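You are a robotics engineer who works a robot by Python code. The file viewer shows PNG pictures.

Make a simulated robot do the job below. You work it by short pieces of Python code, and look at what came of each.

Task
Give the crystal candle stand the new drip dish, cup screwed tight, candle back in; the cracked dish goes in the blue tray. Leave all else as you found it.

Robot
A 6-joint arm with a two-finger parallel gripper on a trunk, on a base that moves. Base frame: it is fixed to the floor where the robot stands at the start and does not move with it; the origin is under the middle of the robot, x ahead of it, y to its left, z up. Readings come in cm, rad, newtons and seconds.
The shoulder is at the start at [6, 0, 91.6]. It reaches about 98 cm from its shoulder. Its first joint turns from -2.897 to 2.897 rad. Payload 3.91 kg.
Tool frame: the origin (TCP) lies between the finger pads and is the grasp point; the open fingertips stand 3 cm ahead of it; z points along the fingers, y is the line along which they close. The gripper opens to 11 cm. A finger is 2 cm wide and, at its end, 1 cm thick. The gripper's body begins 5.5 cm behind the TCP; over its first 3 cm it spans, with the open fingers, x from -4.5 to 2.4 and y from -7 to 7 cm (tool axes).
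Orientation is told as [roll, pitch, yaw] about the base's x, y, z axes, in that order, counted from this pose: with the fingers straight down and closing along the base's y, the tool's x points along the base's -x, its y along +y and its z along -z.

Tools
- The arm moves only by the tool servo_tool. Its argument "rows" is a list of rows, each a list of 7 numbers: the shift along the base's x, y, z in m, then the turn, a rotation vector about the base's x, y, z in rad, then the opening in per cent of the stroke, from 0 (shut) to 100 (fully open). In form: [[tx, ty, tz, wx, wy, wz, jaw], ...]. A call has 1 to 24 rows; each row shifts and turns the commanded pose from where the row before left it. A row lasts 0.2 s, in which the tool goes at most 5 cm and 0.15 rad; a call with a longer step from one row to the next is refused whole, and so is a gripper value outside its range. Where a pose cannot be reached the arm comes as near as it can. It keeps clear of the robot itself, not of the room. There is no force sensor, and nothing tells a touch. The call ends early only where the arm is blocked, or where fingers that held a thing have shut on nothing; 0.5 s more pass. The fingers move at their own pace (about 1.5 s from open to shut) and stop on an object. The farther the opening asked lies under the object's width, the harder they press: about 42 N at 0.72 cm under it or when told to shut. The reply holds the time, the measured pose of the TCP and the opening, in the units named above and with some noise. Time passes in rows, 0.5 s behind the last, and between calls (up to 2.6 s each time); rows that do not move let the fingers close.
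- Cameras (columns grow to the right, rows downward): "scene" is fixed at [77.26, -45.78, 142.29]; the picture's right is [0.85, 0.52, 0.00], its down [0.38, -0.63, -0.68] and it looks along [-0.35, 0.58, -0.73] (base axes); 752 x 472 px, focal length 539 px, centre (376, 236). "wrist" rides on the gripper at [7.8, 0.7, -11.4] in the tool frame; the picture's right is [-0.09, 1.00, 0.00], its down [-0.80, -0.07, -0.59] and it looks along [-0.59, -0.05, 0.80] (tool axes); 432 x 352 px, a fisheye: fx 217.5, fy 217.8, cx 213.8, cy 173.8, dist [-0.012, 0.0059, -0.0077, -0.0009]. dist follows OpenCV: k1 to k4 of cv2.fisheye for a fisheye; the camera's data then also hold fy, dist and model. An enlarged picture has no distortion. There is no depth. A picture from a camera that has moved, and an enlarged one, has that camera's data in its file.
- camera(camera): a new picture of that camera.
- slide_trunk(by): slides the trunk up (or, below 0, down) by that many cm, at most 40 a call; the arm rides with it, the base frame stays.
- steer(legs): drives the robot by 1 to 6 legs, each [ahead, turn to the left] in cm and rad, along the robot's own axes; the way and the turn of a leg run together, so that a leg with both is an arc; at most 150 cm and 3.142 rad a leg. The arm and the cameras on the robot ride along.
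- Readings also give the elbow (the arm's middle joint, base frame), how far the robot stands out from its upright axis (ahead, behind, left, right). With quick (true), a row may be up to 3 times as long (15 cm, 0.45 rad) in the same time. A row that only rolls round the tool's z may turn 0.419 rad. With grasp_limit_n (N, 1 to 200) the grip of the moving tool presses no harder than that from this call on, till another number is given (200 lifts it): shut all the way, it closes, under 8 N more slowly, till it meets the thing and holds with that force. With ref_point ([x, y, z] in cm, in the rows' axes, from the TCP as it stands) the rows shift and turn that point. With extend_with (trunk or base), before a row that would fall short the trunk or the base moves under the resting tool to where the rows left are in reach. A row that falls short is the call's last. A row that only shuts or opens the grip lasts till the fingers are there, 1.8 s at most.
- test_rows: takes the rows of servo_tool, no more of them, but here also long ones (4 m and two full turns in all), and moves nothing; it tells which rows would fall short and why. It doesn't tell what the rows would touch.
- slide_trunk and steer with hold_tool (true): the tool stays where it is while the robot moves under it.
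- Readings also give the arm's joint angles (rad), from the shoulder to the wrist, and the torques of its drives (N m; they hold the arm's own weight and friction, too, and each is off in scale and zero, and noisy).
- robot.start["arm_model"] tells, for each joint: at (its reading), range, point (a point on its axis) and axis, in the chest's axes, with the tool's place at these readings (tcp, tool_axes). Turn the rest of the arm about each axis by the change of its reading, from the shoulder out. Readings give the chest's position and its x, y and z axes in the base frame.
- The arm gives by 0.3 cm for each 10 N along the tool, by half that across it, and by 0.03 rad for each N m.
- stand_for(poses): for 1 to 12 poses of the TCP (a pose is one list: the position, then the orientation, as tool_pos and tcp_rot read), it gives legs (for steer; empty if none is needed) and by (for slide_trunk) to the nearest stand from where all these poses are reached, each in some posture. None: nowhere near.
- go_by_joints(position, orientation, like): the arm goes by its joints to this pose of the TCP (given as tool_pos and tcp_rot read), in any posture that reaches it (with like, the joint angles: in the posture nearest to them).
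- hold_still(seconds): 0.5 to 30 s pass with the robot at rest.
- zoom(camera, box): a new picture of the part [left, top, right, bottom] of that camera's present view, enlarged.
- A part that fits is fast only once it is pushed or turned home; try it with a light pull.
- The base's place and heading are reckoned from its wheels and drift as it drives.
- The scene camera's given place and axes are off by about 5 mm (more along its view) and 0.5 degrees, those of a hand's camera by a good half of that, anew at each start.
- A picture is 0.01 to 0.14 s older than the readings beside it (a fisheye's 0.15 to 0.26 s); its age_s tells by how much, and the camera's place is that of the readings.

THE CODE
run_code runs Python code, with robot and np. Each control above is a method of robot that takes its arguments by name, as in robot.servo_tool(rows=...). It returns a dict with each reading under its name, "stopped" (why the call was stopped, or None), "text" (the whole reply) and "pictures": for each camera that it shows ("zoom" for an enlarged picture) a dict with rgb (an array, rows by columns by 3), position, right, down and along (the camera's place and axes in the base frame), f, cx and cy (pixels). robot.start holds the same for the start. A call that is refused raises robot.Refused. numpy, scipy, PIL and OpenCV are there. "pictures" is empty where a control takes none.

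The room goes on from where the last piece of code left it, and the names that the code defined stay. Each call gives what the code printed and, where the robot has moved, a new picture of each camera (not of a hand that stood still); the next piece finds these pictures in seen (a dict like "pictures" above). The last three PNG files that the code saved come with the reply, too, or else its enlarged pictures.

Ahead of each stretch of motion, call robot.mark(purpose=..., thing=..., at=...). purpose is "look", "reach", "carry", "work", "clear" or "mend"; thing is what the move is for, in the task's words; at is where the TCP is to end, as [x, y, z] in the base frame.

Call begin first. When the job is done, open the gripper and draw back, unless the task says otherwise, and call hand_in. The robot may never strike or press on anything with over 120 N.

Request:
begin()

```text
The code runs in /workdir/runs/start0.
time: 0.0
tool_pos: [40.6, 18.31, 103.5]
tcp_rot: [0.001, 0.001, 0.001]
width: 11.01
joint angles: [-0.487, -0.024, 0.0, 1.908, 0.0, 1.258, 0.487]
joint torques: [0.42, -9.21, -0.73, -9.13, -0.08, 0.16, -0.07]
elbow: [8.44, 1.24, 131.74]
trunk travel left (down, up): [-34.1, 26.9]
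robot x, y, heading: [0.21, -0.18, 0.0]
stands out: [45.8, 26.0, 26.3, 26.3]
chest position: [0.05, 0.02, 91.72]
chest axes: [[1.0, 0.0, 0.0], [0.0, 1.0, 0.0], [0.0, 0.0, 1.0]]
at 0 s; pictures: scene, wrist
```

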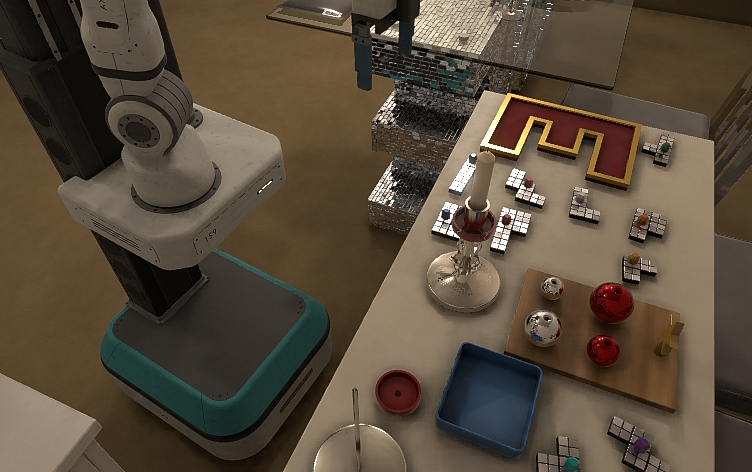

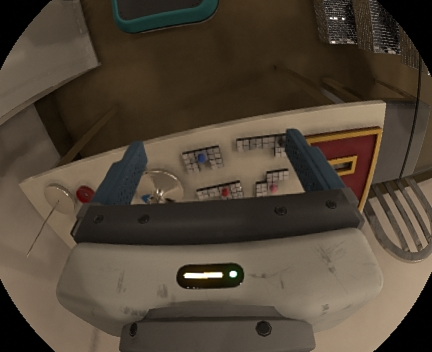

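```python
from PIL import Image
import numpy as np, json
print(robot.start.keys())
print(robot.start['arm_model'])
z1=robot.zoom(camera="scene", box=[400,135,560,325])
z2=robot.zoom(camera="scene", box=[300,330,560,472])
z3=robot.zoom(camera="scene", box=[430,180,520,260])
for z in (z1,z2,z3):
    print(z['text']); print({k:(v if k!='rgb' else v.shape) for k,v in z['pictures']['zoom'].items()})
```

```text
dict_keys(['stopped', 'text', 'time', 'tool_pos', 'tcp_rot', 'width', 'joint angles', 'joint torques', 'elbow', 'trunk travel left (down, up)', 'robot x, y, heading', 'stands out', 'chest position', 'chest axes', 'pictures', 'arm_model'])
{'at': [-0.48764, -0.02513, 0.0, 1.90799, 0.0, 1.25873, 0.48764], 'range': [[-2.86234, 2.86234], [-1.46608, 2.05949], [0.0, 0.0], [0.03491, 2.56563], [-2.86234, 2.86234], [-2.00713, 2.00713], [-3.00197, 3.00197]], 'point': [[6.0, 0.0, -15.98], [6.0, 0.0, 0.02], [5.73, -0.15, 12.01], [8.45, 1.3, 40.1], [19.43, 7.12, 40.06], [40.58, 18.34, 32.34], [40.58, 18.34, 25.34]], 'axis': [[0.0, 0.0, -1.0], [-0.4686, 0.8834, 0.0], [0.0, 0.0, 0.0], [-0.4686, 0.8834, 0.0], [0.8408, 0.4459, -0.307], [-0.4686, 0.8834, 0.0], [0.0, 0.0, -1.0]], 'slides': [False, False, False, False, False, False, False], 'tcp': [40.58, 18.34, 11.84], 'tool_axes': [[-1.0, -0.0001, 0.0], [-0.0001, 1.0, 0.0], [0.0, 0.0, -1.0]]}
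2.48 times; it has an f, cx and cy of its own
{'position': array([ 77.26, -45.78, 142.29]), 'right': array([0.8529, 0.522 , 0.    ]), 'down': array([ 0.3829, -0.6256, -0.6797]), 'along': array([-0.3548,  0.5798, -0.7335]), 'f': 1338.1, 'cx': 117.6, 'cy': 250.9, 'age_s': 0.056, 'rgb': (472, 752, 3)}
2.89 times; it has an f, cx and cy of its own
{'position': array([ 77.26, -45.78, 142.29]), 'right': array([0.8529, 0.522 , 0.    ]), 'down': array([ 0.3829, -0.6256, -0.6797]), 'along': array([-0.3548,  0.5798, -0.7335]), 'f': 1557.9, 'cx': 219.8, 'cy': -210.6, 'age_s': 0.056, 'rgb': (472, 752, 3)}
5.90 times; it has an f, cx and cy of its own
{'position': array([ 77.26, -45.78, 142.29]), 'right': array([0.8529, 0.522 , 0.    ]), 'down': array([ 0.3829, -0.6256, -0.6797]), 'along': array([-0.3548,  0.5798, -0.7335]), 'f': 3177.9, 'cx': -208.1, 'cy': 330.4, 'age_s': 0.056, 'rgb': (472, 752, 3)}
at 0 s; pictures: 002_zoom.png, 003_zoom.png, 004_zoom.png
```

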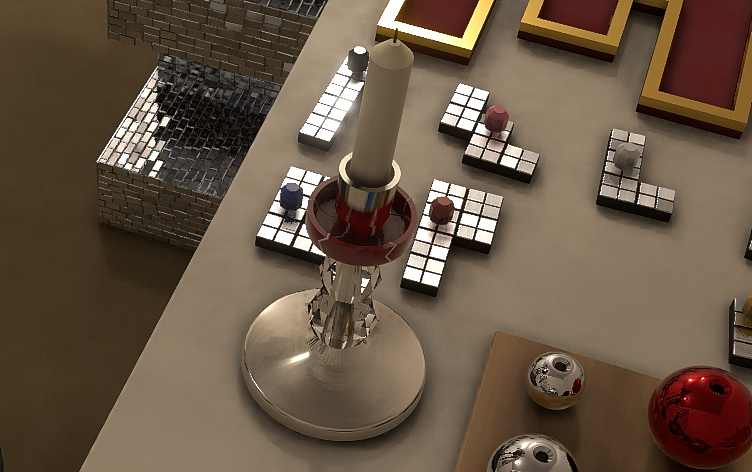

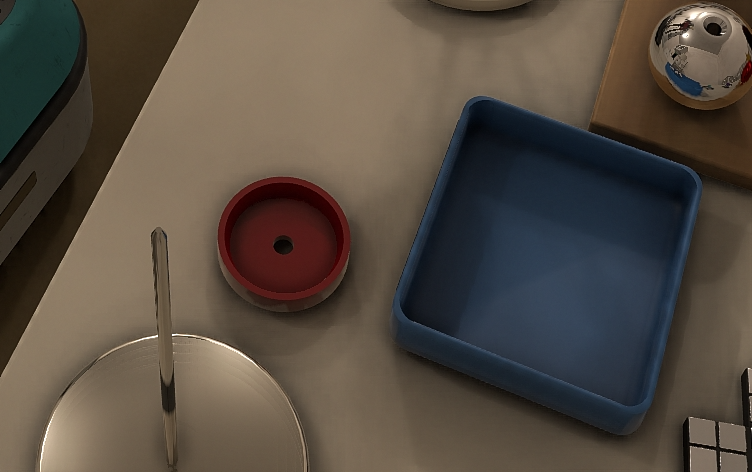

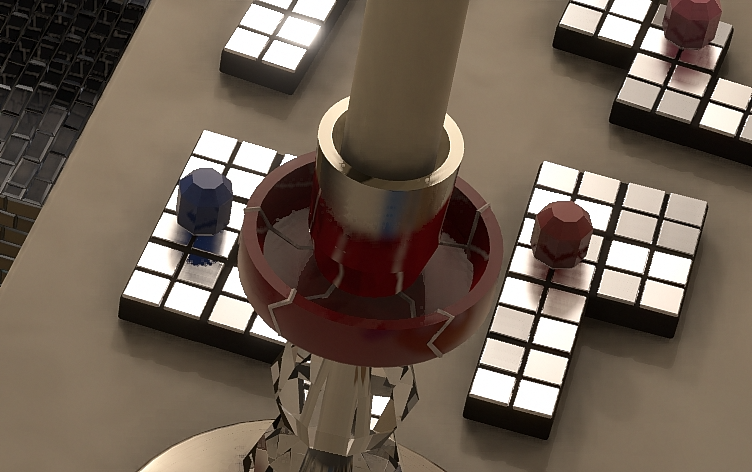

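```python
S0=robot.start['pictures']['scene']; W0=robot.start['pictures']['wrist']
print({k:(v if k!='rgb' else v.shape) for k,v in W0.items()})
print({k:(v if k!='rgb' else v.shape) for k,v in S0.items()})
z4=robot.zoom(camera="wrist", box=[115,140,215,220])
z5=robot.zoom(camera="wrist", box=[15,160,125,270])
z6=robot.zoom(camera="scene", box=[415,225,515,320])
for z in (z4,z5,z6):
    print(z['text']); print({k:(v if k!='rgb' else v.shape) for k,v in z['pictures']['zoom'].items()})
```

```text
{'position': array([ 32.68,  18.96, 114.94]), 'right': array([8.740e-02, 9.962e-01, 8.000e-04]), 'down': array([ 0.8014, -0.0708,  0.5938]), 'along': array([ 0.5916, -0.0513, -0.8045]), 'f': 217.5, 'cx': 213.8, 'cy': 173.8, 'fy': 217.8, 'dist': array([-0.012 ,  0.0059, -0.0077, -0.0009]), 'model': 'fisheye', 'age_s': 0.189, 'rgb': (352, 432, 3)}
{'position': array([ 77.26, -45.78, 142.29]), 'right': array([0.8529, 0.522 , 0.    ]), 'down': array([ 0.3829, -0.6256, -0.6797]), 'along': array([-0.3548,  0.5798, -0.7335]), 'f': 538.6, 'cx': 376.0, 'cy': 236.0, 'age_s': 0.056, 'rgb': (472, 752, 3)}
3.94 times; it has an f, cx and cy of its own
{'position': array([ 32.68,  18.96, 114.94]), 'right': array([8.740e-02, 9.962e-01, 8.000e-04]), 'down': array([ 0.8014, -0.0708,  0.5938]), 'along': array([ 0.5916, -0.0513, -0.8045]), 'f': 857.4, 'cx': 427.1, 'cy': 188.4, 'age_s': 0.189, 'rgb': (432, 432, 3)}
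1.85 times; it has an f, cx and cy of its own
{'position': array([ 32.68,  18.96, 114.94]), 'right': array([8.740e-02, 9.962e-01, 8.000e-04]), 'down': array([ 0.8014, -0.0708,  0.5938]), 'along': array([ 0.5916, -0.0513, -0.8045]), 'f': 402.7, 'cx': 606.4, 'cy': 87.7, 'age_s': 0.189, 'rgb': (432, 432, 3)}
4.97 times; it has an f, cx and cy of its own
{'position': array([ 77.26, -45.78, 142.29]), 'right': array([0.8529, 0.522 , 0.    ]), 'down': array([ 0.3829, -0.6256, -0.6797]), 'along': array([-0.3548,  0.5798, -0.7335]), 'f': 2676.1, 'cx': -66.2, 'cy': 54.7, 'age_s': 0.056, 'rgb': (472, 752, 3)}
at 0 s; pictures: 005_zoom.png, 006_zoom.png, 007_zoom.png
```

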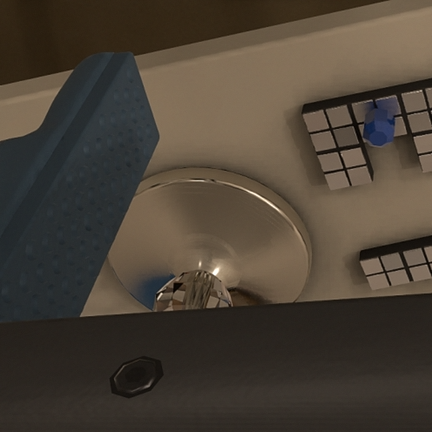

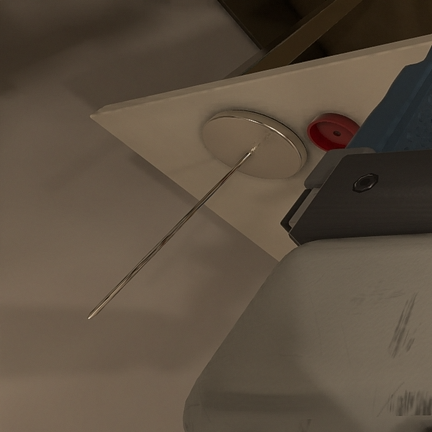

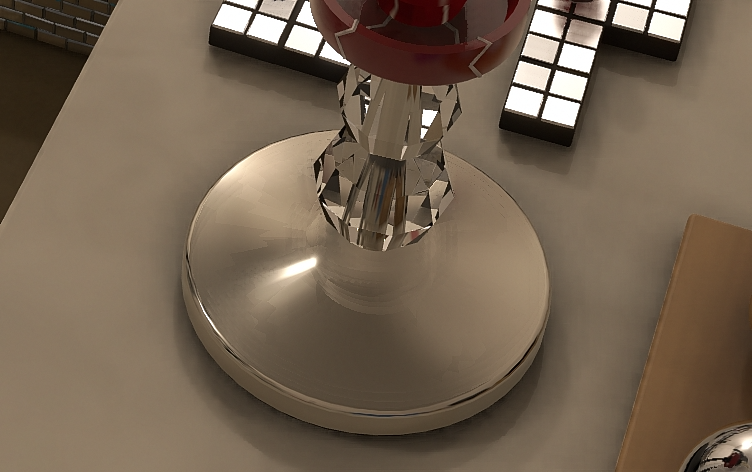

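```python
import cv2
def ray(P,u,v):
    if P.get('model')=='fisheye':
        K=np.array([[P['f'],0,P['cx']],[0,P['fy'],P['cy']],[0,0,1]])
        x,y=cv2.fisheye.undistortPoints(np.array([[[u,v]]],float),K,np.array(P['dist'],float))[0,0]
    else:
        x=(u-P['cx'])/P['f']; y=(v-P['cy'])/P['f']
    d=x*np.array(P['right'])+y*np.array(P['down'])+np.array(P['along'])
    return np.array(P['position'],float), d/np.linalg.norm(d)
def proj(P,X):
    X=np.atleast_2d(np.array(X,float))-P['position']
    c=np.stack([X@P['right'],X@P['down'],X@P['along']],1)
    if P.get('model')=='fisheye':
        r=np.hypot(c[:,0],c[:,1]); th=np.arctan2(r,c[:,2]); k=P['dist']
        td=th*(1+k[0]*th**2+k[1]*th**4+k[2]*th**6+k[3]*th**8)
        return np.stack([P['cx']+P['f']*td*c[:,0]/r,P['cy']+P['fy']*td*c[:,1]/r],1)
    return np.stack([P['cx']+P['f']*c[:,0]/c[:,2],P['cy']+P['f']*c[:,1]/c[:,2]],1)
def onz(P,u,v,z):
    o,d=ray(P,u,v); return o+d*(z-o[2])/d[2]
def tri(*obs):
    A=np.zeros((3,3));b=np.zeros(3);R=[]
    for P,u,v in obs:
        o,d=ray(P,u,v);M=np.eye(3)-np.outer(d,d);A+=M;b+=M@o;R.append((o,M))
    X=np.linalg.solve(A,b)
    return X.round(2),[round(float(np.linalg.norm(M@(X-o))),2) for o,M in R]
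Z=lambda z:z['pictures']['zoom']
np.set_printoptions(precision=3,suppress=True)
print('blue knob',tri((Z(z3),205,201),(Z(z4),378,128)))
print('dish hole',tri((Z(z2),283,245),(Z(z5),336,134)))
print('rod tip',tri((Z(z2),158,229),(Z(z5),90,319)))
print('table corner',tri((S0,486,91),(W0,385,101)))
print('U corner',tri((Z(z3),121,295),(Z(z4),303,112)))
z7=robot.zoom(camera="wrist", box=[170,120,300,215])
z8=robot.zoom(camera="scene", box=[445,140,525,220])
z9=robot.zoom(camera="scene", box=[360,355,440,430])
for z in (z7,z8,z9):
    print(z['text']); print({k:(v if k!='rgb' else v.shape) for k,v in z['pictures']['zoom'].items()})
```

```text
blue knob (array([54.44, 14.4 , 79.6 ]), [0.41, 0.41])
dish hole (array([ 63.25, -17.07,  78.63]), [0.27, 0.27])
rod tip (array([ 64.41, -27.78,  99.15]), [0.29, 0.29])
table corner (array([43.75, 55.6 , 77.24]), [0.22, 0.22])
U corner (array([53.78, 10.73, 78.68]), [0.4, 0.4])
3.11 times; it has an f, cx and cy of its own
{'position': array([ 32.68,  18.96, 114.94]), 'right': array([0.087, 0.996, 0.001]), 'down': array([ 0.801, -0.071,  0.594]), 'along': array([ 0.592, -0.051, -0.804]), 'f': 677.3, 'cx': 141.3, 'cy': 237.7, 'age_s': 0.189, 'rgb': (432, 432, 3)}
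5.90 times; it has an f, cx and cy of its own
{'position': array([ 77.26, -45.78, 142.29]), 'right': array([0.853, 0.522, 0.   ]), 'down': array([ 0.383, -0.626, -0.68 ]), 'along': array([-0.355,  0.58 , -0.734]), 'f': 3177.9, 'cx': -267.1, 'cy': 566.4, 'age_s': 0.056, 'rgb': (472, 752, 3)}
6.29 times; it has an f, cx and cy of its own
{'position': array([ 77.26, -45.78, 142.29]), 'right': array([0.853, 0.522, 0.   ]), 'down': array([ 0.383, -0.626, -0.68 ]), 'along': array([-0.355,  0.58 , -0.734]), 'f': 3389.8, 'cx': 225.0, 'cy': -748.9, 'age_s': 0.056, 'rgb': (472, 752, 3)}
at 0 s; pictures: 008_zoom.png, 009_zoom.png, 010_zoom.png
```

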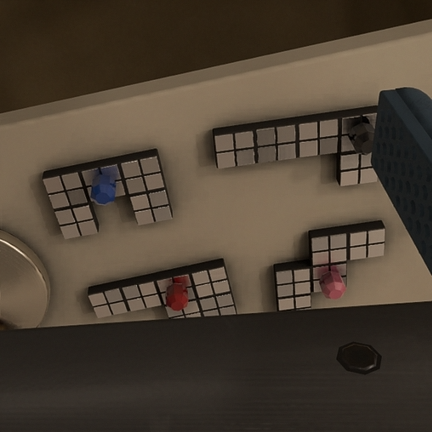

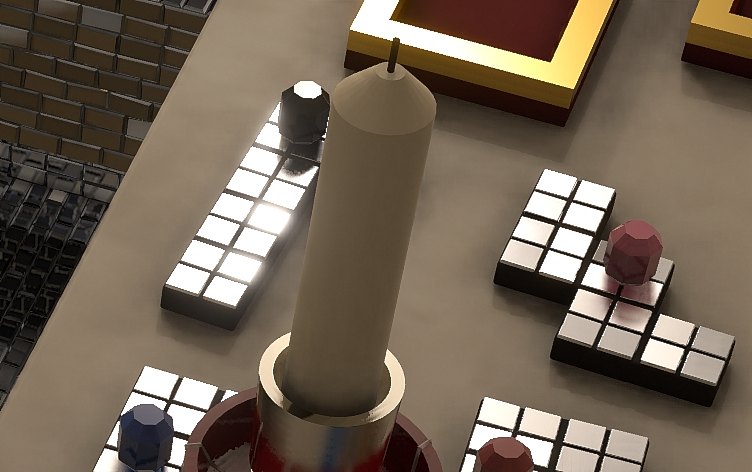

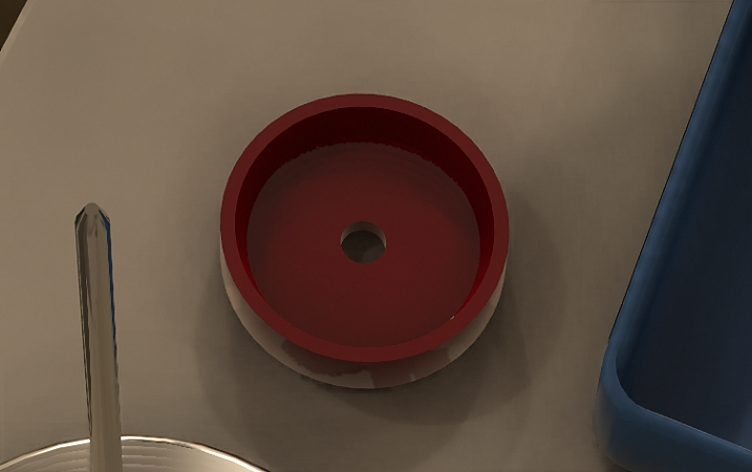

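```python
from scipy.optimize import least_squares
def circ(P,pts,z):
    Q=np.array([onz(P,u,v,z)[:2] for u,v in pts])
    r=least_squares(lambda p:np.linalg.norm(Q-p[:2],axis=1)-p[2],[*Q.mean(0),1.0])
    return r.x.round(2), round(float(np.abs(r.fun).max()),3)
baseS=[(187,255),(550,290),(365,414),(310,133),(230,360),(500,372),(215,180),(510,197)]
baseW=[(185,170),(311,255),(280,200),(140,181),(108,255),(297,298),(135,303)]
for z in (77.5,78,78.5,79,79.5,80):
    print(z,'base',circ(Z(z6),baseS,z),circ(Z(z4),baseW,z))
cupS=[(318,135),(464,148),(390,191),(340,175),(440,180),(330,109),(453,120)]
dishS=[(241,235),(503,250),(370,336),(280,305),(460,314),(270,172),(480,194)]
candS=[(332,100),(437,108),(385,135),(348,124),(420,128)]
for z in np.arange(86,104,1.0):
    print(z,'dish',circ(Z(z3),dishS,z)[0],'cup',circ(Z(z3),cupS,z)[0],'cand',circ(Z(z8),candS,z)[0], onz(Z(z8),391,69,z)[:2])
ndS=[(220,228),(510,228),(364,94),(366,362),(262,132),(468,134),(260,320),(470,320)]
for z in (79,79.5,80,80.5): print(z,circ(Z(z9),ndS,z))
for z in (77.5,78,78.5): print(z,circ(Z(z9),[(340,243),(386,243),(363,221),(363,264)],z))
```

```text
77.5 base (array([61.84,  4.81,  5.55]), 0.162) (array([63.87,  3.57,  5.99]), 0.251)
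78 base (array([61.96,  4.42,  5.51]), 0.161) (array([63.45,  3.78,  5.91]), 0.248)
78.5 base (array([62.08,  4.03,  5.46]), 0.16) (array([63.04,  3.98,  5.83]), 0.245)
79 base (array([62.2 ,  3.64,  5.42]), 0.158) (array([62.62,  4.19,  5.75]), 0.241)
79.5 base (array([62.32,  3.25,  5.38]), 0.157) (array([62.2 ,  4.39,  5.67]), 0.238)
80 base (array([62.44,  2.86,  5.34]), 0.156) (array([61.79,  4.6 ,  5.59]), 0.235)
86.0 dish [60.65  8.86  3.27] cup [59.62 12.34  1.85] cand [56.3  23.29  1.45] [55.887 24.755]
87.0 dish [60.95  7.89  3.21] cup [59.93 11.31  1.82] cand [56.67 22.07  1.43] [56.267 23.502]
88.0 dish [61.24  6.92  3.16] cup [60.25 10.28  1.79] cand [57.04 20.84  1.4 ] [56.647 22.249]
89.0 dish [61.54  5.95  3.1 ] cup [60.56  9.25  1.75] cand [57.42 19.61  1.38] [57.027 20.996]
90.0 dish [61.83  4.98  3.04] cup [60.87  8.21  1.72] cand [57.79 18.39  1.35] [57.406 19.743]
91.0 dish [62.13  4.01  2.98] cup [61.19  7.18  1.69] cand [58.16 17.16  1.32] [57.786 18.49 ]
92.0 dish [62.42  3.03  2.92] cup [61.5   6.15  1.65] cand [58.53 15.93  1.3 ] [58.166 17.237]
93.0 dish [62.72  2.06  2.86] cup [61.82  5.12  1.62] cand [58.91 14.7   1.27] [58.545 15.984]
94.0 dish [63.01  1.09  2.81] cup [62.13  4.08  1.59] cand [59.28 13.48  1.25] [58.925 14.731]
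95.0 dish [63.31  0.12  2.75] cup [62.44  3.05  1.56] cand [59.65 12.25  1.22] [59.305 13.478]
96.0 dish [63.6  -0.85  2.69] cup [62.76  2.02  1.52] cand [60.02 11.02  1.2 ] [59.684 12.225]
97.0 dish [63.9  -1.82  2.63] cup [63.07  0.99  1.49] cand [60.4   9.8   1.17] [60.064 10.971]
98.0 dish [64.19 -2.79  2.57] cup [63.38 -0.05  1.46] cand [60.77  8.57  1.14] [60.444  9.718]
99.0 dish [64.49 -3.76  2.52] cup [63.7  -1.08  1.42] cand [61.14  7.34  1.12] [60.823  8.465]
100.0 dish [64.78 -4.73  2.46] cup [64.01 -2.11  1.39] cand [61.51  6.11  1.09] [61.203  7.212]
101.0 dish [65.08 -5.7   2.4 ] cup [64.32 -3.14  1.36] cand [61.88  4.89  1.07] [61.583  5.959]
102.0 dish [65.37 -6.67  2.34] cup [64.64 -4.18  1.32] cand [62.26  3.66  1.04] [61.962  4.706]
103.0 dish [65.67 -7.64  2.28] cup [64.95 -5.21  1.29] cand [62.63  2.43  1.01] [62.342  3.453]
79 (array([ 62.96, -17.03,   2.91]), 0.039)
79.5 (array([ 63.07, -17.26,   2.89]), 0.039)
80 (array([ 63.19, -17.49,   2.86]), 0.039)
80.5 (array([ 63.3 , -17.71,   2.84]), 0.038)
77.5 (array([ 62.8 , -16.72,   0.47]), 0.001)
78 (array([ 62.91, -16.95,   0.47]), 0.001)
78.5 (array([ 63.02, -17.17,   0.47]), 0.001)
at 0 s; pictures: none, as the robot has not moved
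```

```python
def topview(P,z,x0,x1,y0,y1,s=10,name='top.png',step=5):
    ys=np.arange(y1,y0,-1/s); xs=np.arange(x1,x0,-1/s)
    X,Y=np.meshgrid(xs,ys,indexing='ij')
    uv=proj(P,np.stack([X.ravel(),Y.ravel(),np.full(X.size,z)],1)).astype(np.float32)
    im=cv2.remap(np.ascontiguousarray(P['rgb']),uv[:,0].reshape(X.shape),uv[:,1].reshape(X.shape),cv2.INTER_CUBIC)
    for x in range(int(np.ceil(x0/step)*step),int(x1)+1,step):
        r=int(round((x1-x)*s)); cv2.line(im,(0,r),(im.shape[1],r),(0,255,0),1); cv2.putText(im,str(x),(2,r-2),0,0.45,(255,255,0),1)
    for y in range(int(np.ceil(y0/step)*step),int(y1)+1,step):
        c=int(round((y1-y)*s)); cv2.line(im,(c,0),(c,im.shape[0]),(0,255,0),1); cv2.putText(im,str(y),(c+2,12),0,0.45,(255,255,0),1)
    Image.fromarray(im).save(name)
topview(S0,77.7,42,98,-35,50,s=12)
# cup bottom front, dish bottom
for nm,P,u,v,r in [('cupbot',Z(z3),378,297,1.58),('dishbot',Z(z3),365,366,2.9),('basebot',Z(z6),365,435,5.5)]:
    o,d=ray(P,u,v)
    for z in np.arange(100,74,-0.05):
        p=o+d*(z-o[2])/d[2]
        if np.hypot(p[0]-62.2,p[1]-3.7)<r: print(nm,p);break
zg=robot.zoom(camera="scene", box=[335,0,435,100])
```

```text
cupbot [63.044  2.377 91.05 ]
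dishbot [63.435  1.096 90.2  ]
basebot [64.629 -1.212 77.95 ]
at 0 s; pictures: top.png
```

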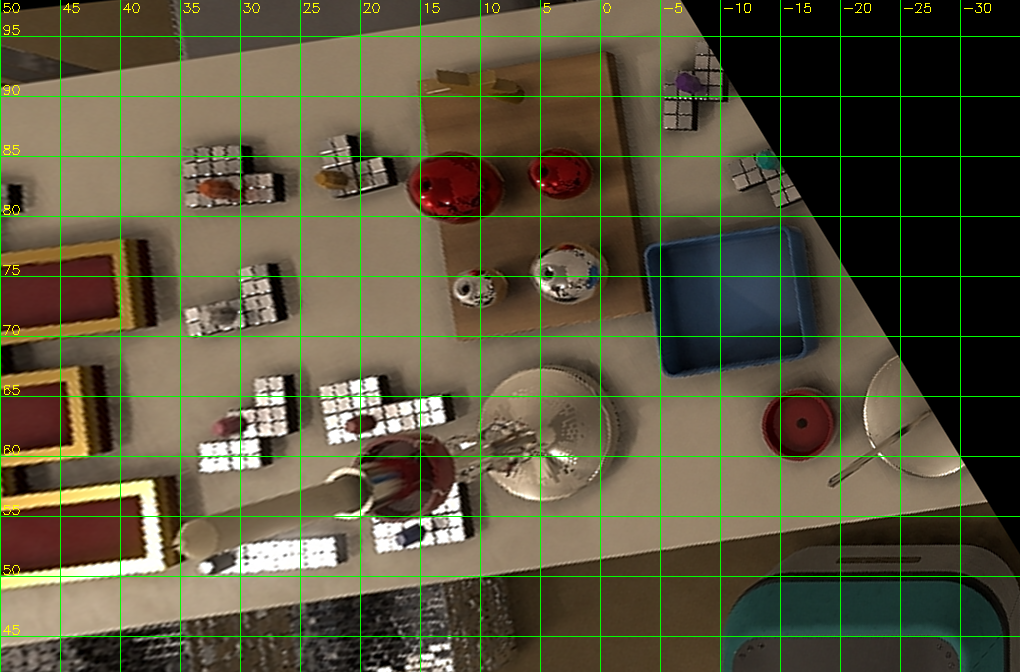

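```python
def show(P,name,pts=None,scale=1,gain=1.0,box=None,lines=None):
    im=np.clip(P['rgb'].astype(float)*gain,0,255).astype(np.uint8)
    ox=oy=0
    if box is not None:
        im=im[box[1]:box[3],box[0]:box[2]]; ox,oy=box[0],box[1]
    im=cv2.resize(im,None,fx=scale,fy=scale,interpolation=cv2.INTER_CUBIC)
    if pts is not None:
        for u,v in proj(P,pts): cv2.circle(im,(int(round((u-ox)*scale*16)),int(round((v-oy)*scale*16))),24,(0,255,0),-1,cv2.LINE_AA,4)
    if lines is not None:
        for L in lines:
            q=((proj(P,L)-[ox,oy])*scale*16).round().astype(np.int32)
            cv2.polylines(im,[q],False,(0,255,0),1,cv2.LINE_AA,4)
    Image.fromarray(im).save(name)
    return im
def ring(x,y,z,r,n=60):
    a=np.linspace(0,2*np.pi,n); return np.stack([x+r*np.cos(a),y+r*np.sin(a),np.full(n,z)],1)
t=np.array(robot.start['tool_pos'])
fp=[t+[dx,dy,dz] for dx in(-1,1) for dy in(-6.5,-5.5,5.5,6.5) for dz in(-3,)]+[t+[dx,dy,0] for dx in(-1,1) for dy in(-5.5,5.5)]
show(Z(zg),'a.png',fp,1.5,1.8)
show(W0,'b.png',fp,2.5,1.8)
```

```text
at 0 s; pictures: a.png, b.png
```

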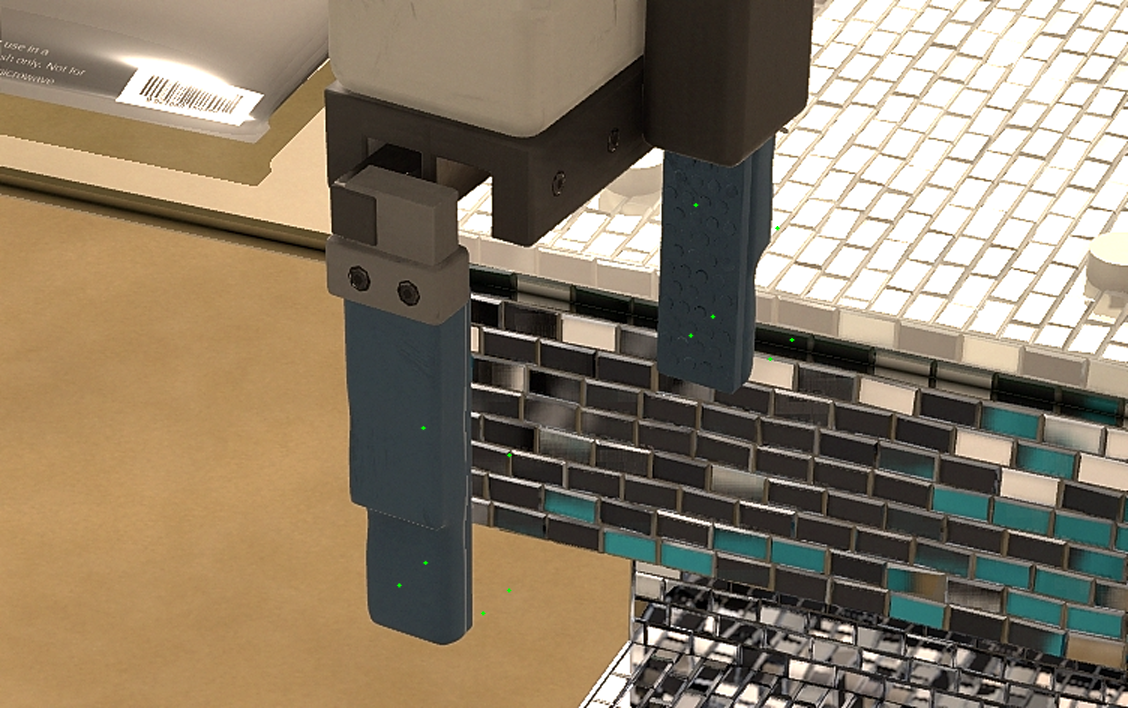

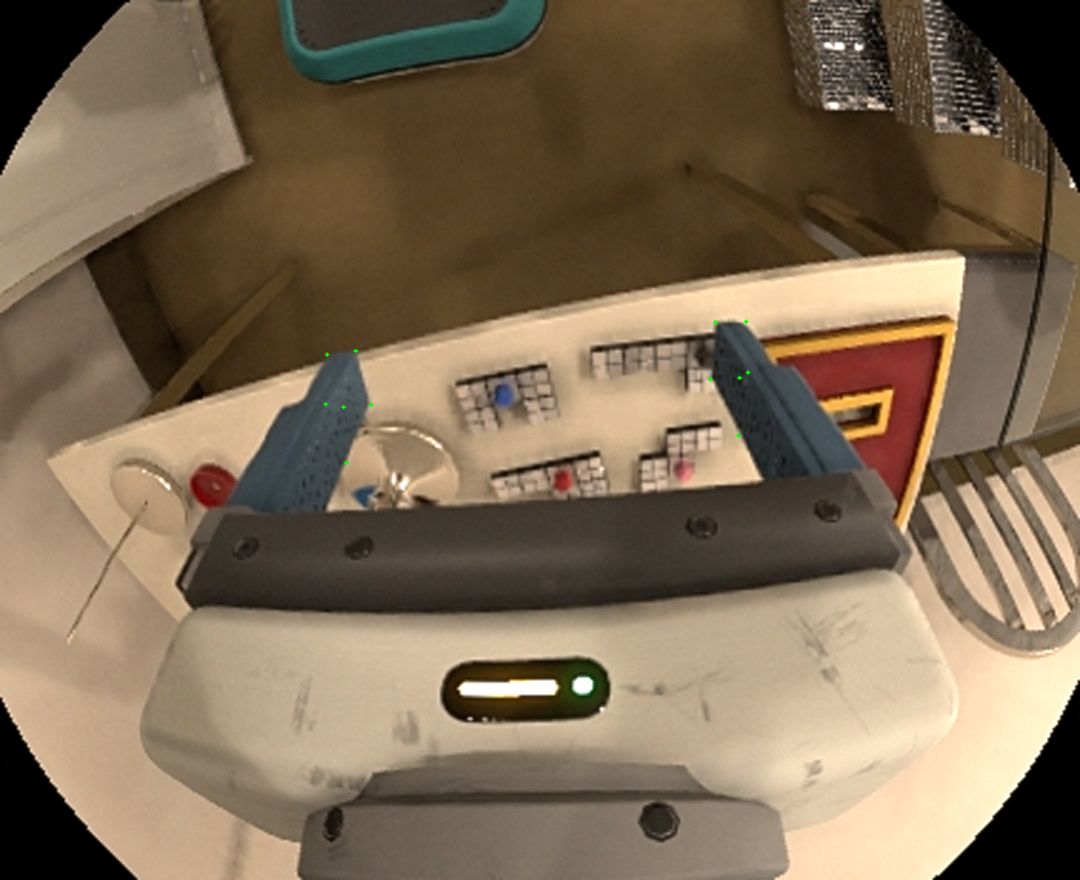

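```python
from scipy.spatial.transform import Rotation as Rot
cmd=dict(p=np.array([40.6,18.33,103.52]),yaw=0.0,jaw=100.0)
LOG=[]
def rep(r):
    print('t',r['time'],'pos',r['tool_pos'],'rot',r['tcp_rot'],'w',r['width'],'stopped',r['stopped'])
    print('   q',r['joint angles'],'tau',r['joint torques'],'cmd',cmd['p'].round(2),round(cmd['yaw'],3))
def send(rows,**kw):
    out=None
    for i in range(0,len(rows),24):
        ch=[[float(x) for x in r] for r in rows[i:i+24]]
        out=robot.servo_tool(rows=ch,**kw)
        a=np.array(ch); cmd['p']=cmd['p']+a[:,:3].sum(0)*100; cmd['yaw']+=a[:,5].sum(); cmd['jaw']=a[-1,6]
        LOG.append({k:v for k,v in out.items() if k!='pictures'})
        if out['stopped']: print(out['text']); break
    return out
def path(way,jaw=None,v=3.5,w=0.14,jaw_span=(0,1),blend=2.5,nmin=2):
    # way: list of (x,y,z,yaw); corners are rounded, speed eases in and out
    P=[np.r_[cmd['p'],cmd['yaw']]]+[np.array(q,float) for q in way]
    pts=[P[0]]
    for i in range(1,len(P)-1):
        a,b,c=P[i-1],P[i],P[i+1]
        la,lc=np.linalg.norm((a-b)[:3]),np.linalg.norm((c-b)[:3])
        A=b+(a-b)*min(0.5,blend/max(la,1e-6)); C=b+(c-b)*min(0.5,blend/max(lc,1e-6))
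        for s in np.linspace(0,1,12): pts.append((1-s)**2*A+2*s*(1-s)*b+s*s*C)
    pts.append(P[-1]); pts=np.array(pts)
    d=np.diff(pts,axis=0); c=np.r_[0,np.cumsum(np.maximum(np.linalg.norm(d[:,:3],axis=1)/v,np.abs(d[:,3])/w)+1e-9)]
    n=nmin
    while True:
        k=np.arange(n); sp=np.minimum(1,np.minimum((k+1)/2.5,(n-k)/2.5))
        if sp.sum()>=c[-1]: break
        n+=1
    s=np.r_[0,np.cumsum(sp)]/sp.sum()*c[-1]
    Q=np.stack([np.interp(s,c,pts[:,j]) for j in range(4)],1); D=np.diff(Q,axis=0)
    j0=cmd['jaw']; j1=j0 if jaw is None else jaw
    rows=[]
    for i in range(n):
        f=np.clip(((i+1)/n-jaw_span[0])/(jaw_span[1]-jaw_span[0]),0,1)
        rows.append([*(D[i,:3]/100),0,0,D[i,3],j0+(j1-j0)*f])
    return rows
J=lambda cm: cm/11*100
robot.mark(purpose="reach",thing="candle",at=[62.6,4.2,100.5])
r=send(path([(52,11,108.5,0),(62.6,4.2,108.5,0)],jaw=J(5.5),blend=6)); rep(r)
print(r['text'])
W1=robot.camera(camera="wrist")['pictures']['wrist']
w1a=Z(robot.zoom(camera="wrist",box=[175,70,255,170]))
s1a=Z(robot.zoom(camera="scene",box=[440,95,540,175]))
print({k:(v if k!='rgb' else v.shape) for k,v in w1a.items()})
print({k:(v if k!='rgb' else v.shape) for k,v in s1a.items()})
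```

```text
t 2.5 pos [62.59, 4.28, 108.49] rot [0.001, -0.001, 0.002] w 5.54 stopped None
   q [-0.073, 0.415, 0.0, 1.197, 0.0, 1.527, 0.072] tau [0.97, -17.31, -0.49, -8.87, -0.06, 0.11, -0.08] cmd [ 62.6   4.2 108.5] 0.0
time: 2.5
tool_pos: [62.59, 4.28, 108.49]
tcp_rot: [0.001, -0.001, 0.002]
width: 5.54
joint angles: [-0.073, 0.415, 0.0, 1.197, 0.0, 1.527, 0.072]
joint torques: [0.97, -17.31, -0.49, -8.87, -0.06, 0.11, -0.08]
elbow: [25.37, 1.37, 126.75]
joints allow a turn about the tool's z of: [2.793, -2.967]
trunk travel left (down, up): [-34.1, 26.9]
robot x, y, heading: [0.21, -0.18, 0.0]
stands out: [67.1, 26.0, 26.3, 26.3]
chest position: [0.04, 0.03, 91.72]
chest axes: [[1.0, 0.0, 0.0001], [0.0, 1.0, -0.0001], [-0.0001, 0.0001, 1.0]]
{'position': array([ 54.65,   4.92, 119.85]), 'right': array([0.086, 0.996, 0.001]), 'down': array([ 0.8  , -0.07 ,  0.595]), 'along': array([ 0.593, -0.051, -0.803]), 'f': 851.2, 'cx': 210.3, 'cy': 446.8, 'age_s': 0.211, 'rgb': (432, 432, 3)}
{'position': array([ 77.26, -45.78, 142.29]), 'right': array([0.853, 0.522, 0.   ]), 'down': array([ 0.383, -0.626, -0.68 ]), 'along': array([-0.355,  0.58 , -0.734]), 'f': 3177.9, 'cx': -296.6, 'cy': 831.9, 'age_s': 0.078, 'rgb': (472, 752, 3)}
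at 2 s; pictures: scene, wrist, 014_zoom.png, 015_zoom.png
```

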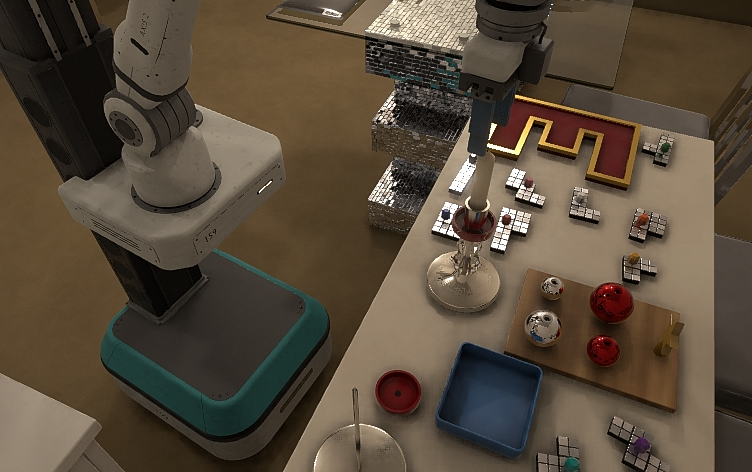

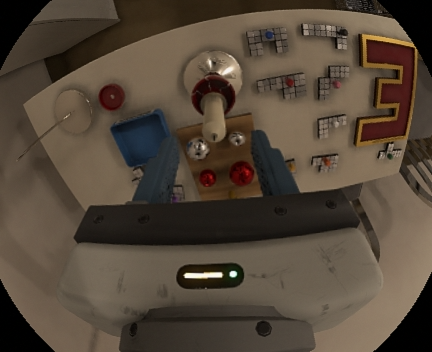

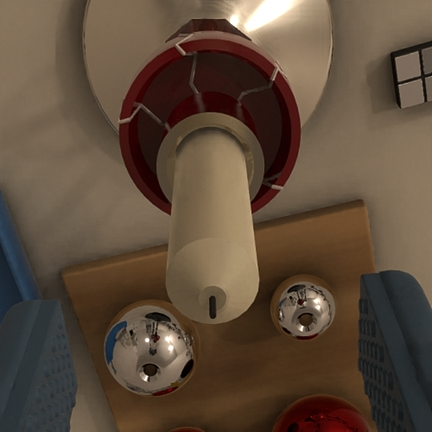

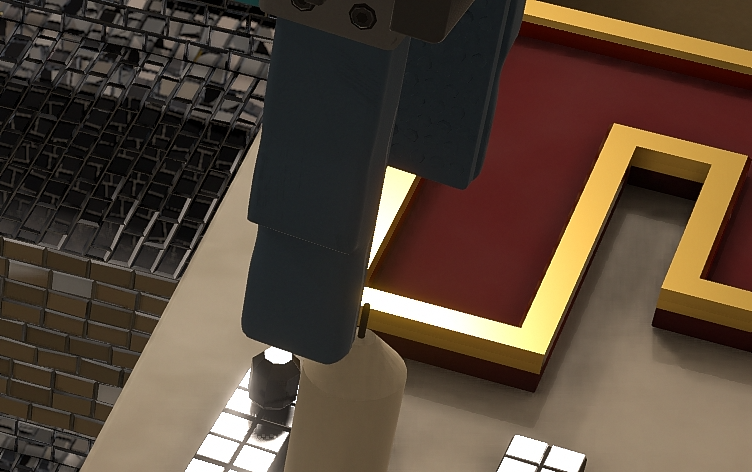

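```python
R1=LOG[-1]
w1b=Z(robot.zoom(camera="wrist",box=[178,45,250,122]))
w1c=Z(robot.zoom(camera="wrist",box=[240,15,355,110]))
w1d=Z(robot.zoom(camera="wrist",box=[90,75,180,175]))
show(w1b,'a.png',None,2,1.4); show(w1c,'b.png',None,2,1.6); show(w1d,'c.png',None,2,1.8)
```

```text
at 2 s; pictures: a.png, b.png, c.png
```

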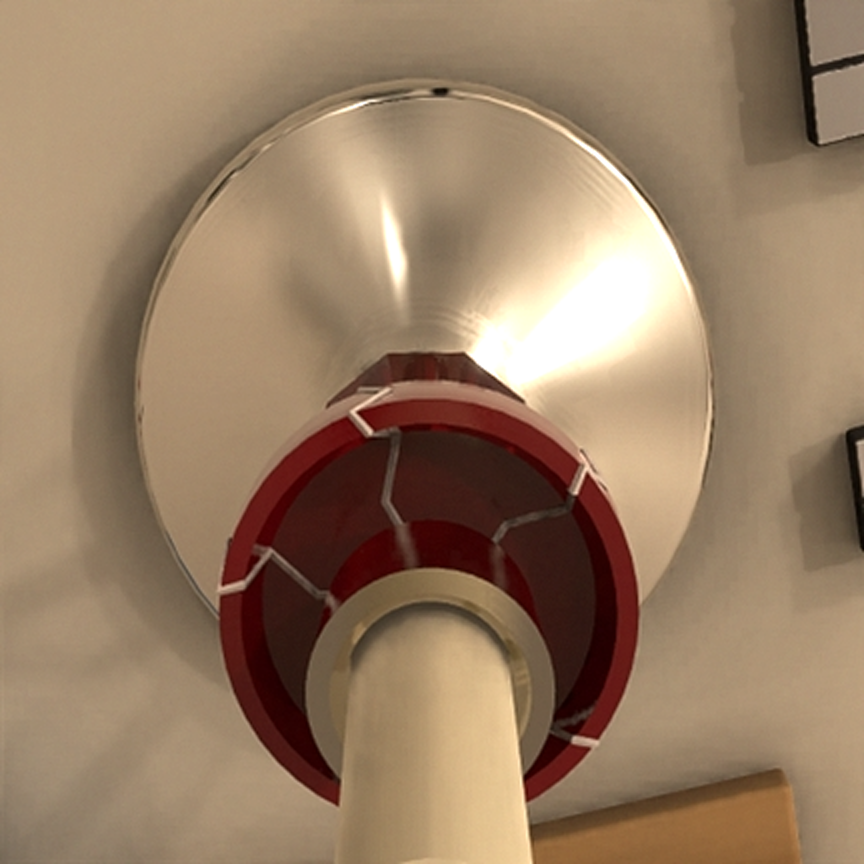

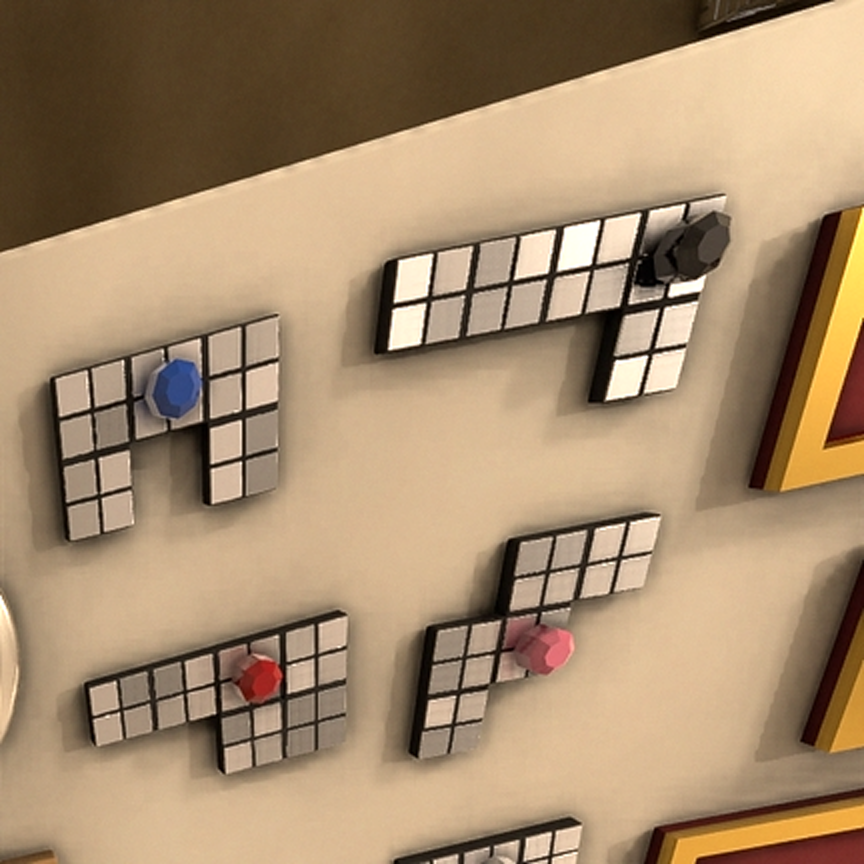

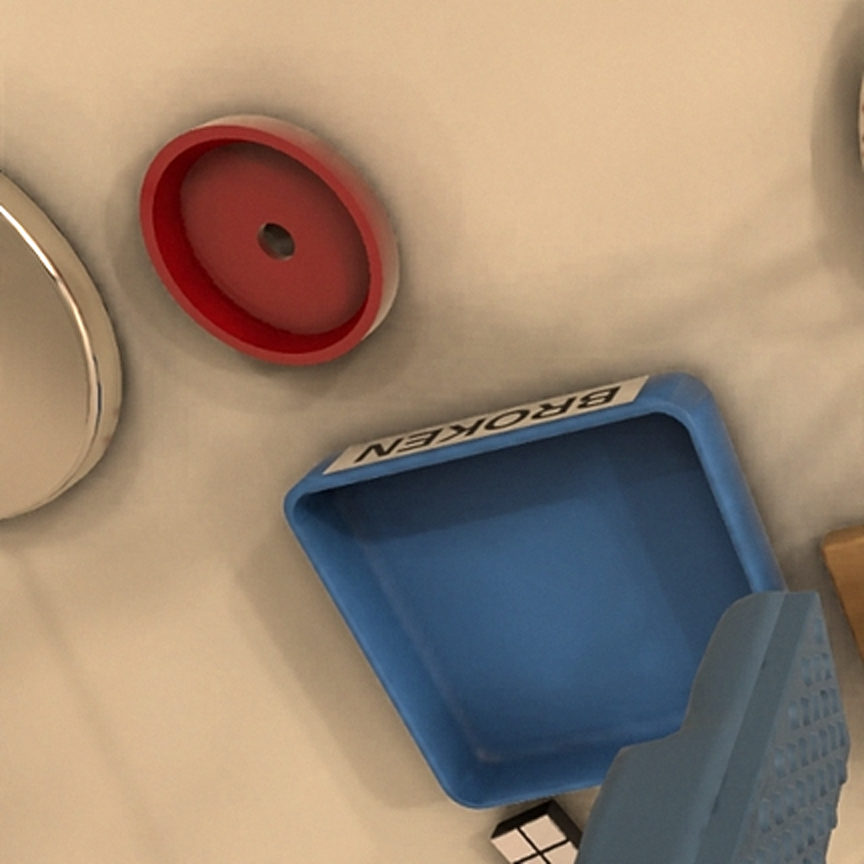

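```python
R0m=np.diag([-1.,1,-1])
def toolR(rot): return Rot.from_euler('xyz',rot).as_matrix()@R0m
def is_scene(P): return abs(P['position'][2]-142.29)<0.01 and abs(P['position'][1]+45.78)<0.01
CAL=dict(s=np.zeros(6),w=np.zeros(6))
def cor(P,cal=None,extra=None):
    cal=cal or CAL
    d=cal['s'] if is_scene(P) else cal['w']
    if extra is not None: d=d+extra
    M=np.stack([P['right'],P['down'],P['along']],1)
    M2=M@Rot.from_rotvec(d[3:]).as_matrix()
    Q=dict(P); Q['position']=np.array(P['position'])+M@d[:3]; Q['right'],Q['down'],Q['along']=M2.T
    return Q
h=lambda u,v,s=2:(u/s,v/s)
Z3,Z4,Z5,Z6,Z7,Z8,Z9,ZG=[Z(z) for z in (z3,z4,z5,z6,z7,z8,z9,zg)]
PTS={
'A':[(Z3,121,295),(w1c,*h(56,379)),(Z7,44,178),(Z4,304,113)],
'B':[(Z3,204,130),(w1c,*h(278,314)),(Z7,157,155)],
'C':[(Z3,466,398),(w1c,*h(88,686)),(Z7,90,294)],
'D':[(Z3,552,414),(w1c,*h(97,744)),(Z7,97,318)],
'E':[(Z3,542,161),(w1c,*h(347,614)),(Z7,225,266)],
'F':[(Z3,708,201),(w1c,*h(345,741))],
'G':[(Z8,163,288),(w1c,*h(398,261)),(Z7,215,136)],
'H':[(Z8,235,310),(w1c,*h(385,351)),(Z7,217,167)],
'I':[(Z8,718,383),(w1c,*h(418,757))],
'J':[(Z8,554,339),(w1c,*h(436,628)),(Z7,276,269)],
'K':[(Z8,547,169),(w1c,*h(660,516)),(Z7,384,228)],
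'hole':[(Z9,363,242.5),(w1d,*h(276,241))],
'wick':[(Z8,395.5,40),(w1a,212.5,316)],
'wickb':[(Z8,391,69),(w1a,212.5,301)],
}
CIR={
'cup':([62.6,4.2,94.5,1.58],[(Z3,*p) for p in cupS]+[(w1b,*h(*p)) for p in [(305,700),(555,692),(430,568),(340,606),(520,606),(330,770),(535,765)]]),
'dish':([62.6,4.2,91.5,2.9],[(Z3,*p) for p in dishS]+[(w1b,*h(*p)) for p in [(220,625),(638,615),(432,398),(300,780),(560,780),(290,460),(560,447)]]),
'cand':([62.6,4.2,102,1.05],[(Z8,*p) for p in candS]+[(w1a,*p) for p in [(166,280),(259,280),(213,323),(213,238)]]),
'new':([63.3,-17,79.5,2.9],[(Z9,*p) for p in ndS]+[(w1d,*h(*p)) for p in [(140,205),(383,278),(228,124),(303,365)]]),
}
def toolpt(rd,loc): return np.array(rd['tool_pos'])+toolR(rd['tcp_rot'])@np.array(loc,float)
st=robot.start
FIX=[(s1a,290,351,toolpt(R1,[0,-3.77,3]),4),(s1a,466,188,toolpt(R1,[-0.95,2.77,3]),4),
(ZG,412/1.5,635/1.5,toolpt(st,[0,-6.5,3]),3),(ZG,659/1.5,372/1.5,toolpt(st,[0.95,5.5,3]),3),(ZG,737/1.5,392/1.5,toolpt(st,[-0.95,5.5,3]),3),
(w1a,61,299,toolpt(R1,[0.95,-2.77,3]),3),(w1a,77,397,toolpt(R1,[-0.95,-2.77,3]),3),(w1a,362,274,toolpt(R1,[0.95,2.77,3]),3),(w1a,358,372,toolpt(R1,[-0.95,2.77,3]),3)]
def bundle(verbose=True):
    pk=list(PTS); ck=list(CIR)
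    x0=np.r_[np.zeros(12),np.concatenate([tri(*PTS[k])[0] for k in pk]),np.concatenate([CIR[k][0] for k in ck])]
    def f(x,detail=False):
        cal=dict(s=x[:6],w=x[6:12]); cache={}
        def C(P):
            if id(P) not in cache: cache[id(P)]=cor(P,cal)
            return cache[id(P)]
        R={'prior':np.r_[x[:3]/[.5,.5,.9],x[3:6]/0.009,x[6:9]/.3,x[9:12]/0.005]}
        for i,k in enumerate(pk):
            X=x[12+3*i:15+3*i]
            R[k]=np.concatenate([(proj(C(P),X)[0]-[u,v])/np.hypot(1.0,P['f']*0.0012*(0.3 if is_scene(P) else 1)) for P,u,v in PTS[k]])
        o=12+3*len(pk)
        for i,k in enumerate(ck):
            c=x[o+4*i:o+4*i+4]
            R[k]=np.array([(np.linalg.norm(onz(C(P),u,v,c[2])[:2]-c[:2])-c[3])/0.06 for P,u,v in CIR[k][1]])
        R['fix']=np.concatenate([(proj(C(P),X)[0]-[u,v])/s for P,u,v,X,s in FIX])
        return R if detail else np.concatenate(list(R.values()))
    r=least_squares(f,x0,loss='soft_l1',f_scale=1.5); x=r.x
    sd=np.sqrt(np.diag(np.linalg.inv(r.jac.T@r.jac)))
    CAL['s']=x[:6]; CAL['w']=x[6:12]; D=f(x,True); o=12+3*len(pk); out={}
    print('scene',x[:3],x[3:6]*57.3,'wrist',x[6:9],x[9:12]*57.3)
    for i,k in enumerate(pk):
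        out[k]=x[12+3*i:15+3*i]
        if verbose or len(k)>1: print(k,out[k],sd[12+3*i:15+3*i].round(2),np.abs(D[k]).max().round(1))
    for i,k in enumerate(ck): out[k]=x[o+4*i:o+4*i+4]; print(k,out[k],sd[o+4*i:o+4*i+4].round(2),np.abs(D[k]).max().round(1))
    print('fix',D['fix'].round(1)); return out
B=bundle()
```

```text
scene [ 0.467 -0.68  -1.284] [-0.203  0.048  0.309] wrist [-0.086 -0.004 -0.207] [0.173 0.174 0.019]
A [53.967 11.045 78.776] [0.1  0.11 0.11] 0.8
B [52.968 18.221 78.788] [0.1  0.12 0.12] 0.5
C [63.734 12.56  78.671] [0.1  0.14 0.13] 1.2
D [65.977 12.957 78.928] [0.11 0.14 0.14] 0.6
E [62.003 22.195 78.749] [0.11 0.13 0.13] 0.5
F [66.726 23.018 78.825] [0.11 0.17 0.18] 0.2
G [51.922 21.754 78.673] [0.1  0.12 0.13] 1.1
H [54.188 21.884 78.709] [0.1  0.12 0.12] 0.4
I [67.666 26.171 78.832] [0.11 0.19 0.2 ] 0.7
J [62.817 25.784 78.552] [0.11 0.14 0.14] 0.4
K [59.795 32.804 78.73 ] [0.11 0.14 0.15] 0.7
hole [ 63.417 -16.934  78.543] [0.11 0.14 0.18] 0.2
wick [ 62.815   4.243 104.123] [0.05 0.04 0.07] 0.0
wickb [ 62.834   4.245 103.399] [0.05 0.05 0.07] 0.0
cup [62.805  4.233 94.826  1.605] [0.06 0.06 0.08 0.02] 0.9
dish [62.804  4.224 91.717  2.965] [0.06 0.07 0.09 0.02] 2.2
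cand [ 62.806   4.257 102.523   1.041] [0.05 0.05 0.07 0.02] 0.6
new [ 63.422 -16.919  79.352   2.95 ] [0.1  0.13 0.17 0.02] 0.6
fix [-0.5 -0.4 -0.1 -0.1 -0.4  0.2 -0.1 -0.5 -1.  -0.   0.9  2.3  1.4 -2.1
 -1.2  2.8 -0.4 -0.7]
at 2 s; pictures: none, as the robot has not moved
```

```python
cmd['p']=np.array([62.59,4.25,108.49])
AX=np.array([62.80,4.24])
robot.mark(purpose="reach",thing="candle",at=[62.8,4.24,100.7])
rows=path([(*AX,100.7,0)],jaw=J(3.6))+[[0,0,0,0,0,0,0]]
r=send(rows,grasp_limit_n=15); rep(r); R2=LOG[-1]
w2a=Z(robot.zoom(camera="wrist",box=[170,70,260,190]))
s2a=Z(robot.zoom(camera="scene",box=[430,165,530,245]))
```

```text
t 5.5 pos [62.8, 4.19, 100.75] rot [-0.001, 0.003, 0.001] w 2.05 stopped None
   q [-0.073, 0.431, 0.0, 1.381, 0.0, 1.333, 0.072] tau [-0.01, -17.97, -0.47, -8.43, -0.17, 0.16, 0.0] cmd [ 62.8    4.24 100.7 ] 0.0
at 5 s; pictures: scene, wrist, 021_zoom.png, 022_zoom.png
```

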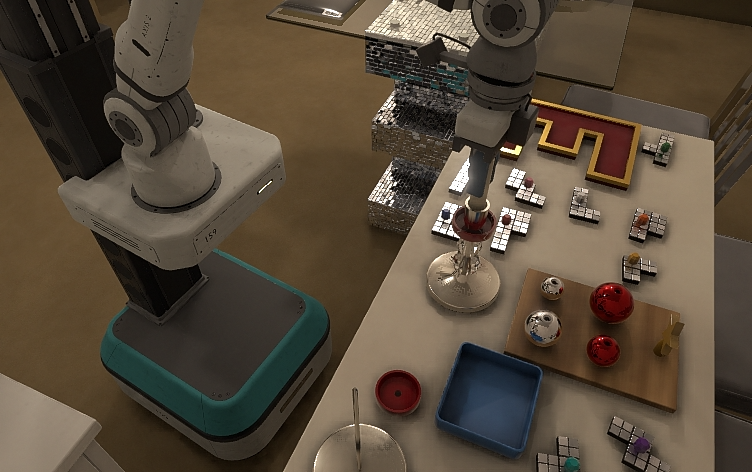

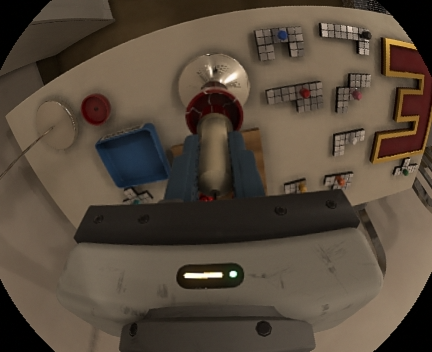

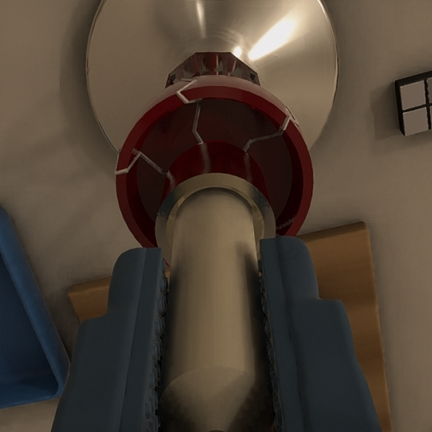

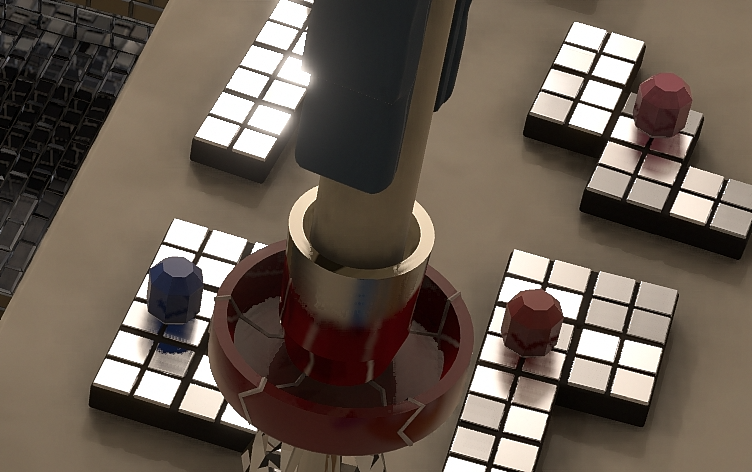

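```python
robot.mark(purpose="carry",thing="candle",at=[72.5,19.5,86.5])
r=send(path([(*AX,106.0,0)],v=1.5)); rep(r); R3=LOG[-1]
w3a=Z(robot.zoom(camera="wrist",box=[175,60,255,150]))
s3a=Z(robot.zoom(camera="scene",box=[430,160,530,240]))
```

```text
t 7.1 pos [62.77, 4.09, 105.94] rot [-0.001, 0.003, 0.001] w 2.05 stopped None
   q [-0.073, 0.421, 0.0, 1.255, 0.0, 1.468, 0.072] tau [0.59, -18.16, -0.25, -9.59, -0.18, 0.26, -0.04] cmd [ 62.8    4.24 106.  ] 0.0
at 7 s; pictures: scene, wrist, 025_zoom.png, 026_zoom.png
```

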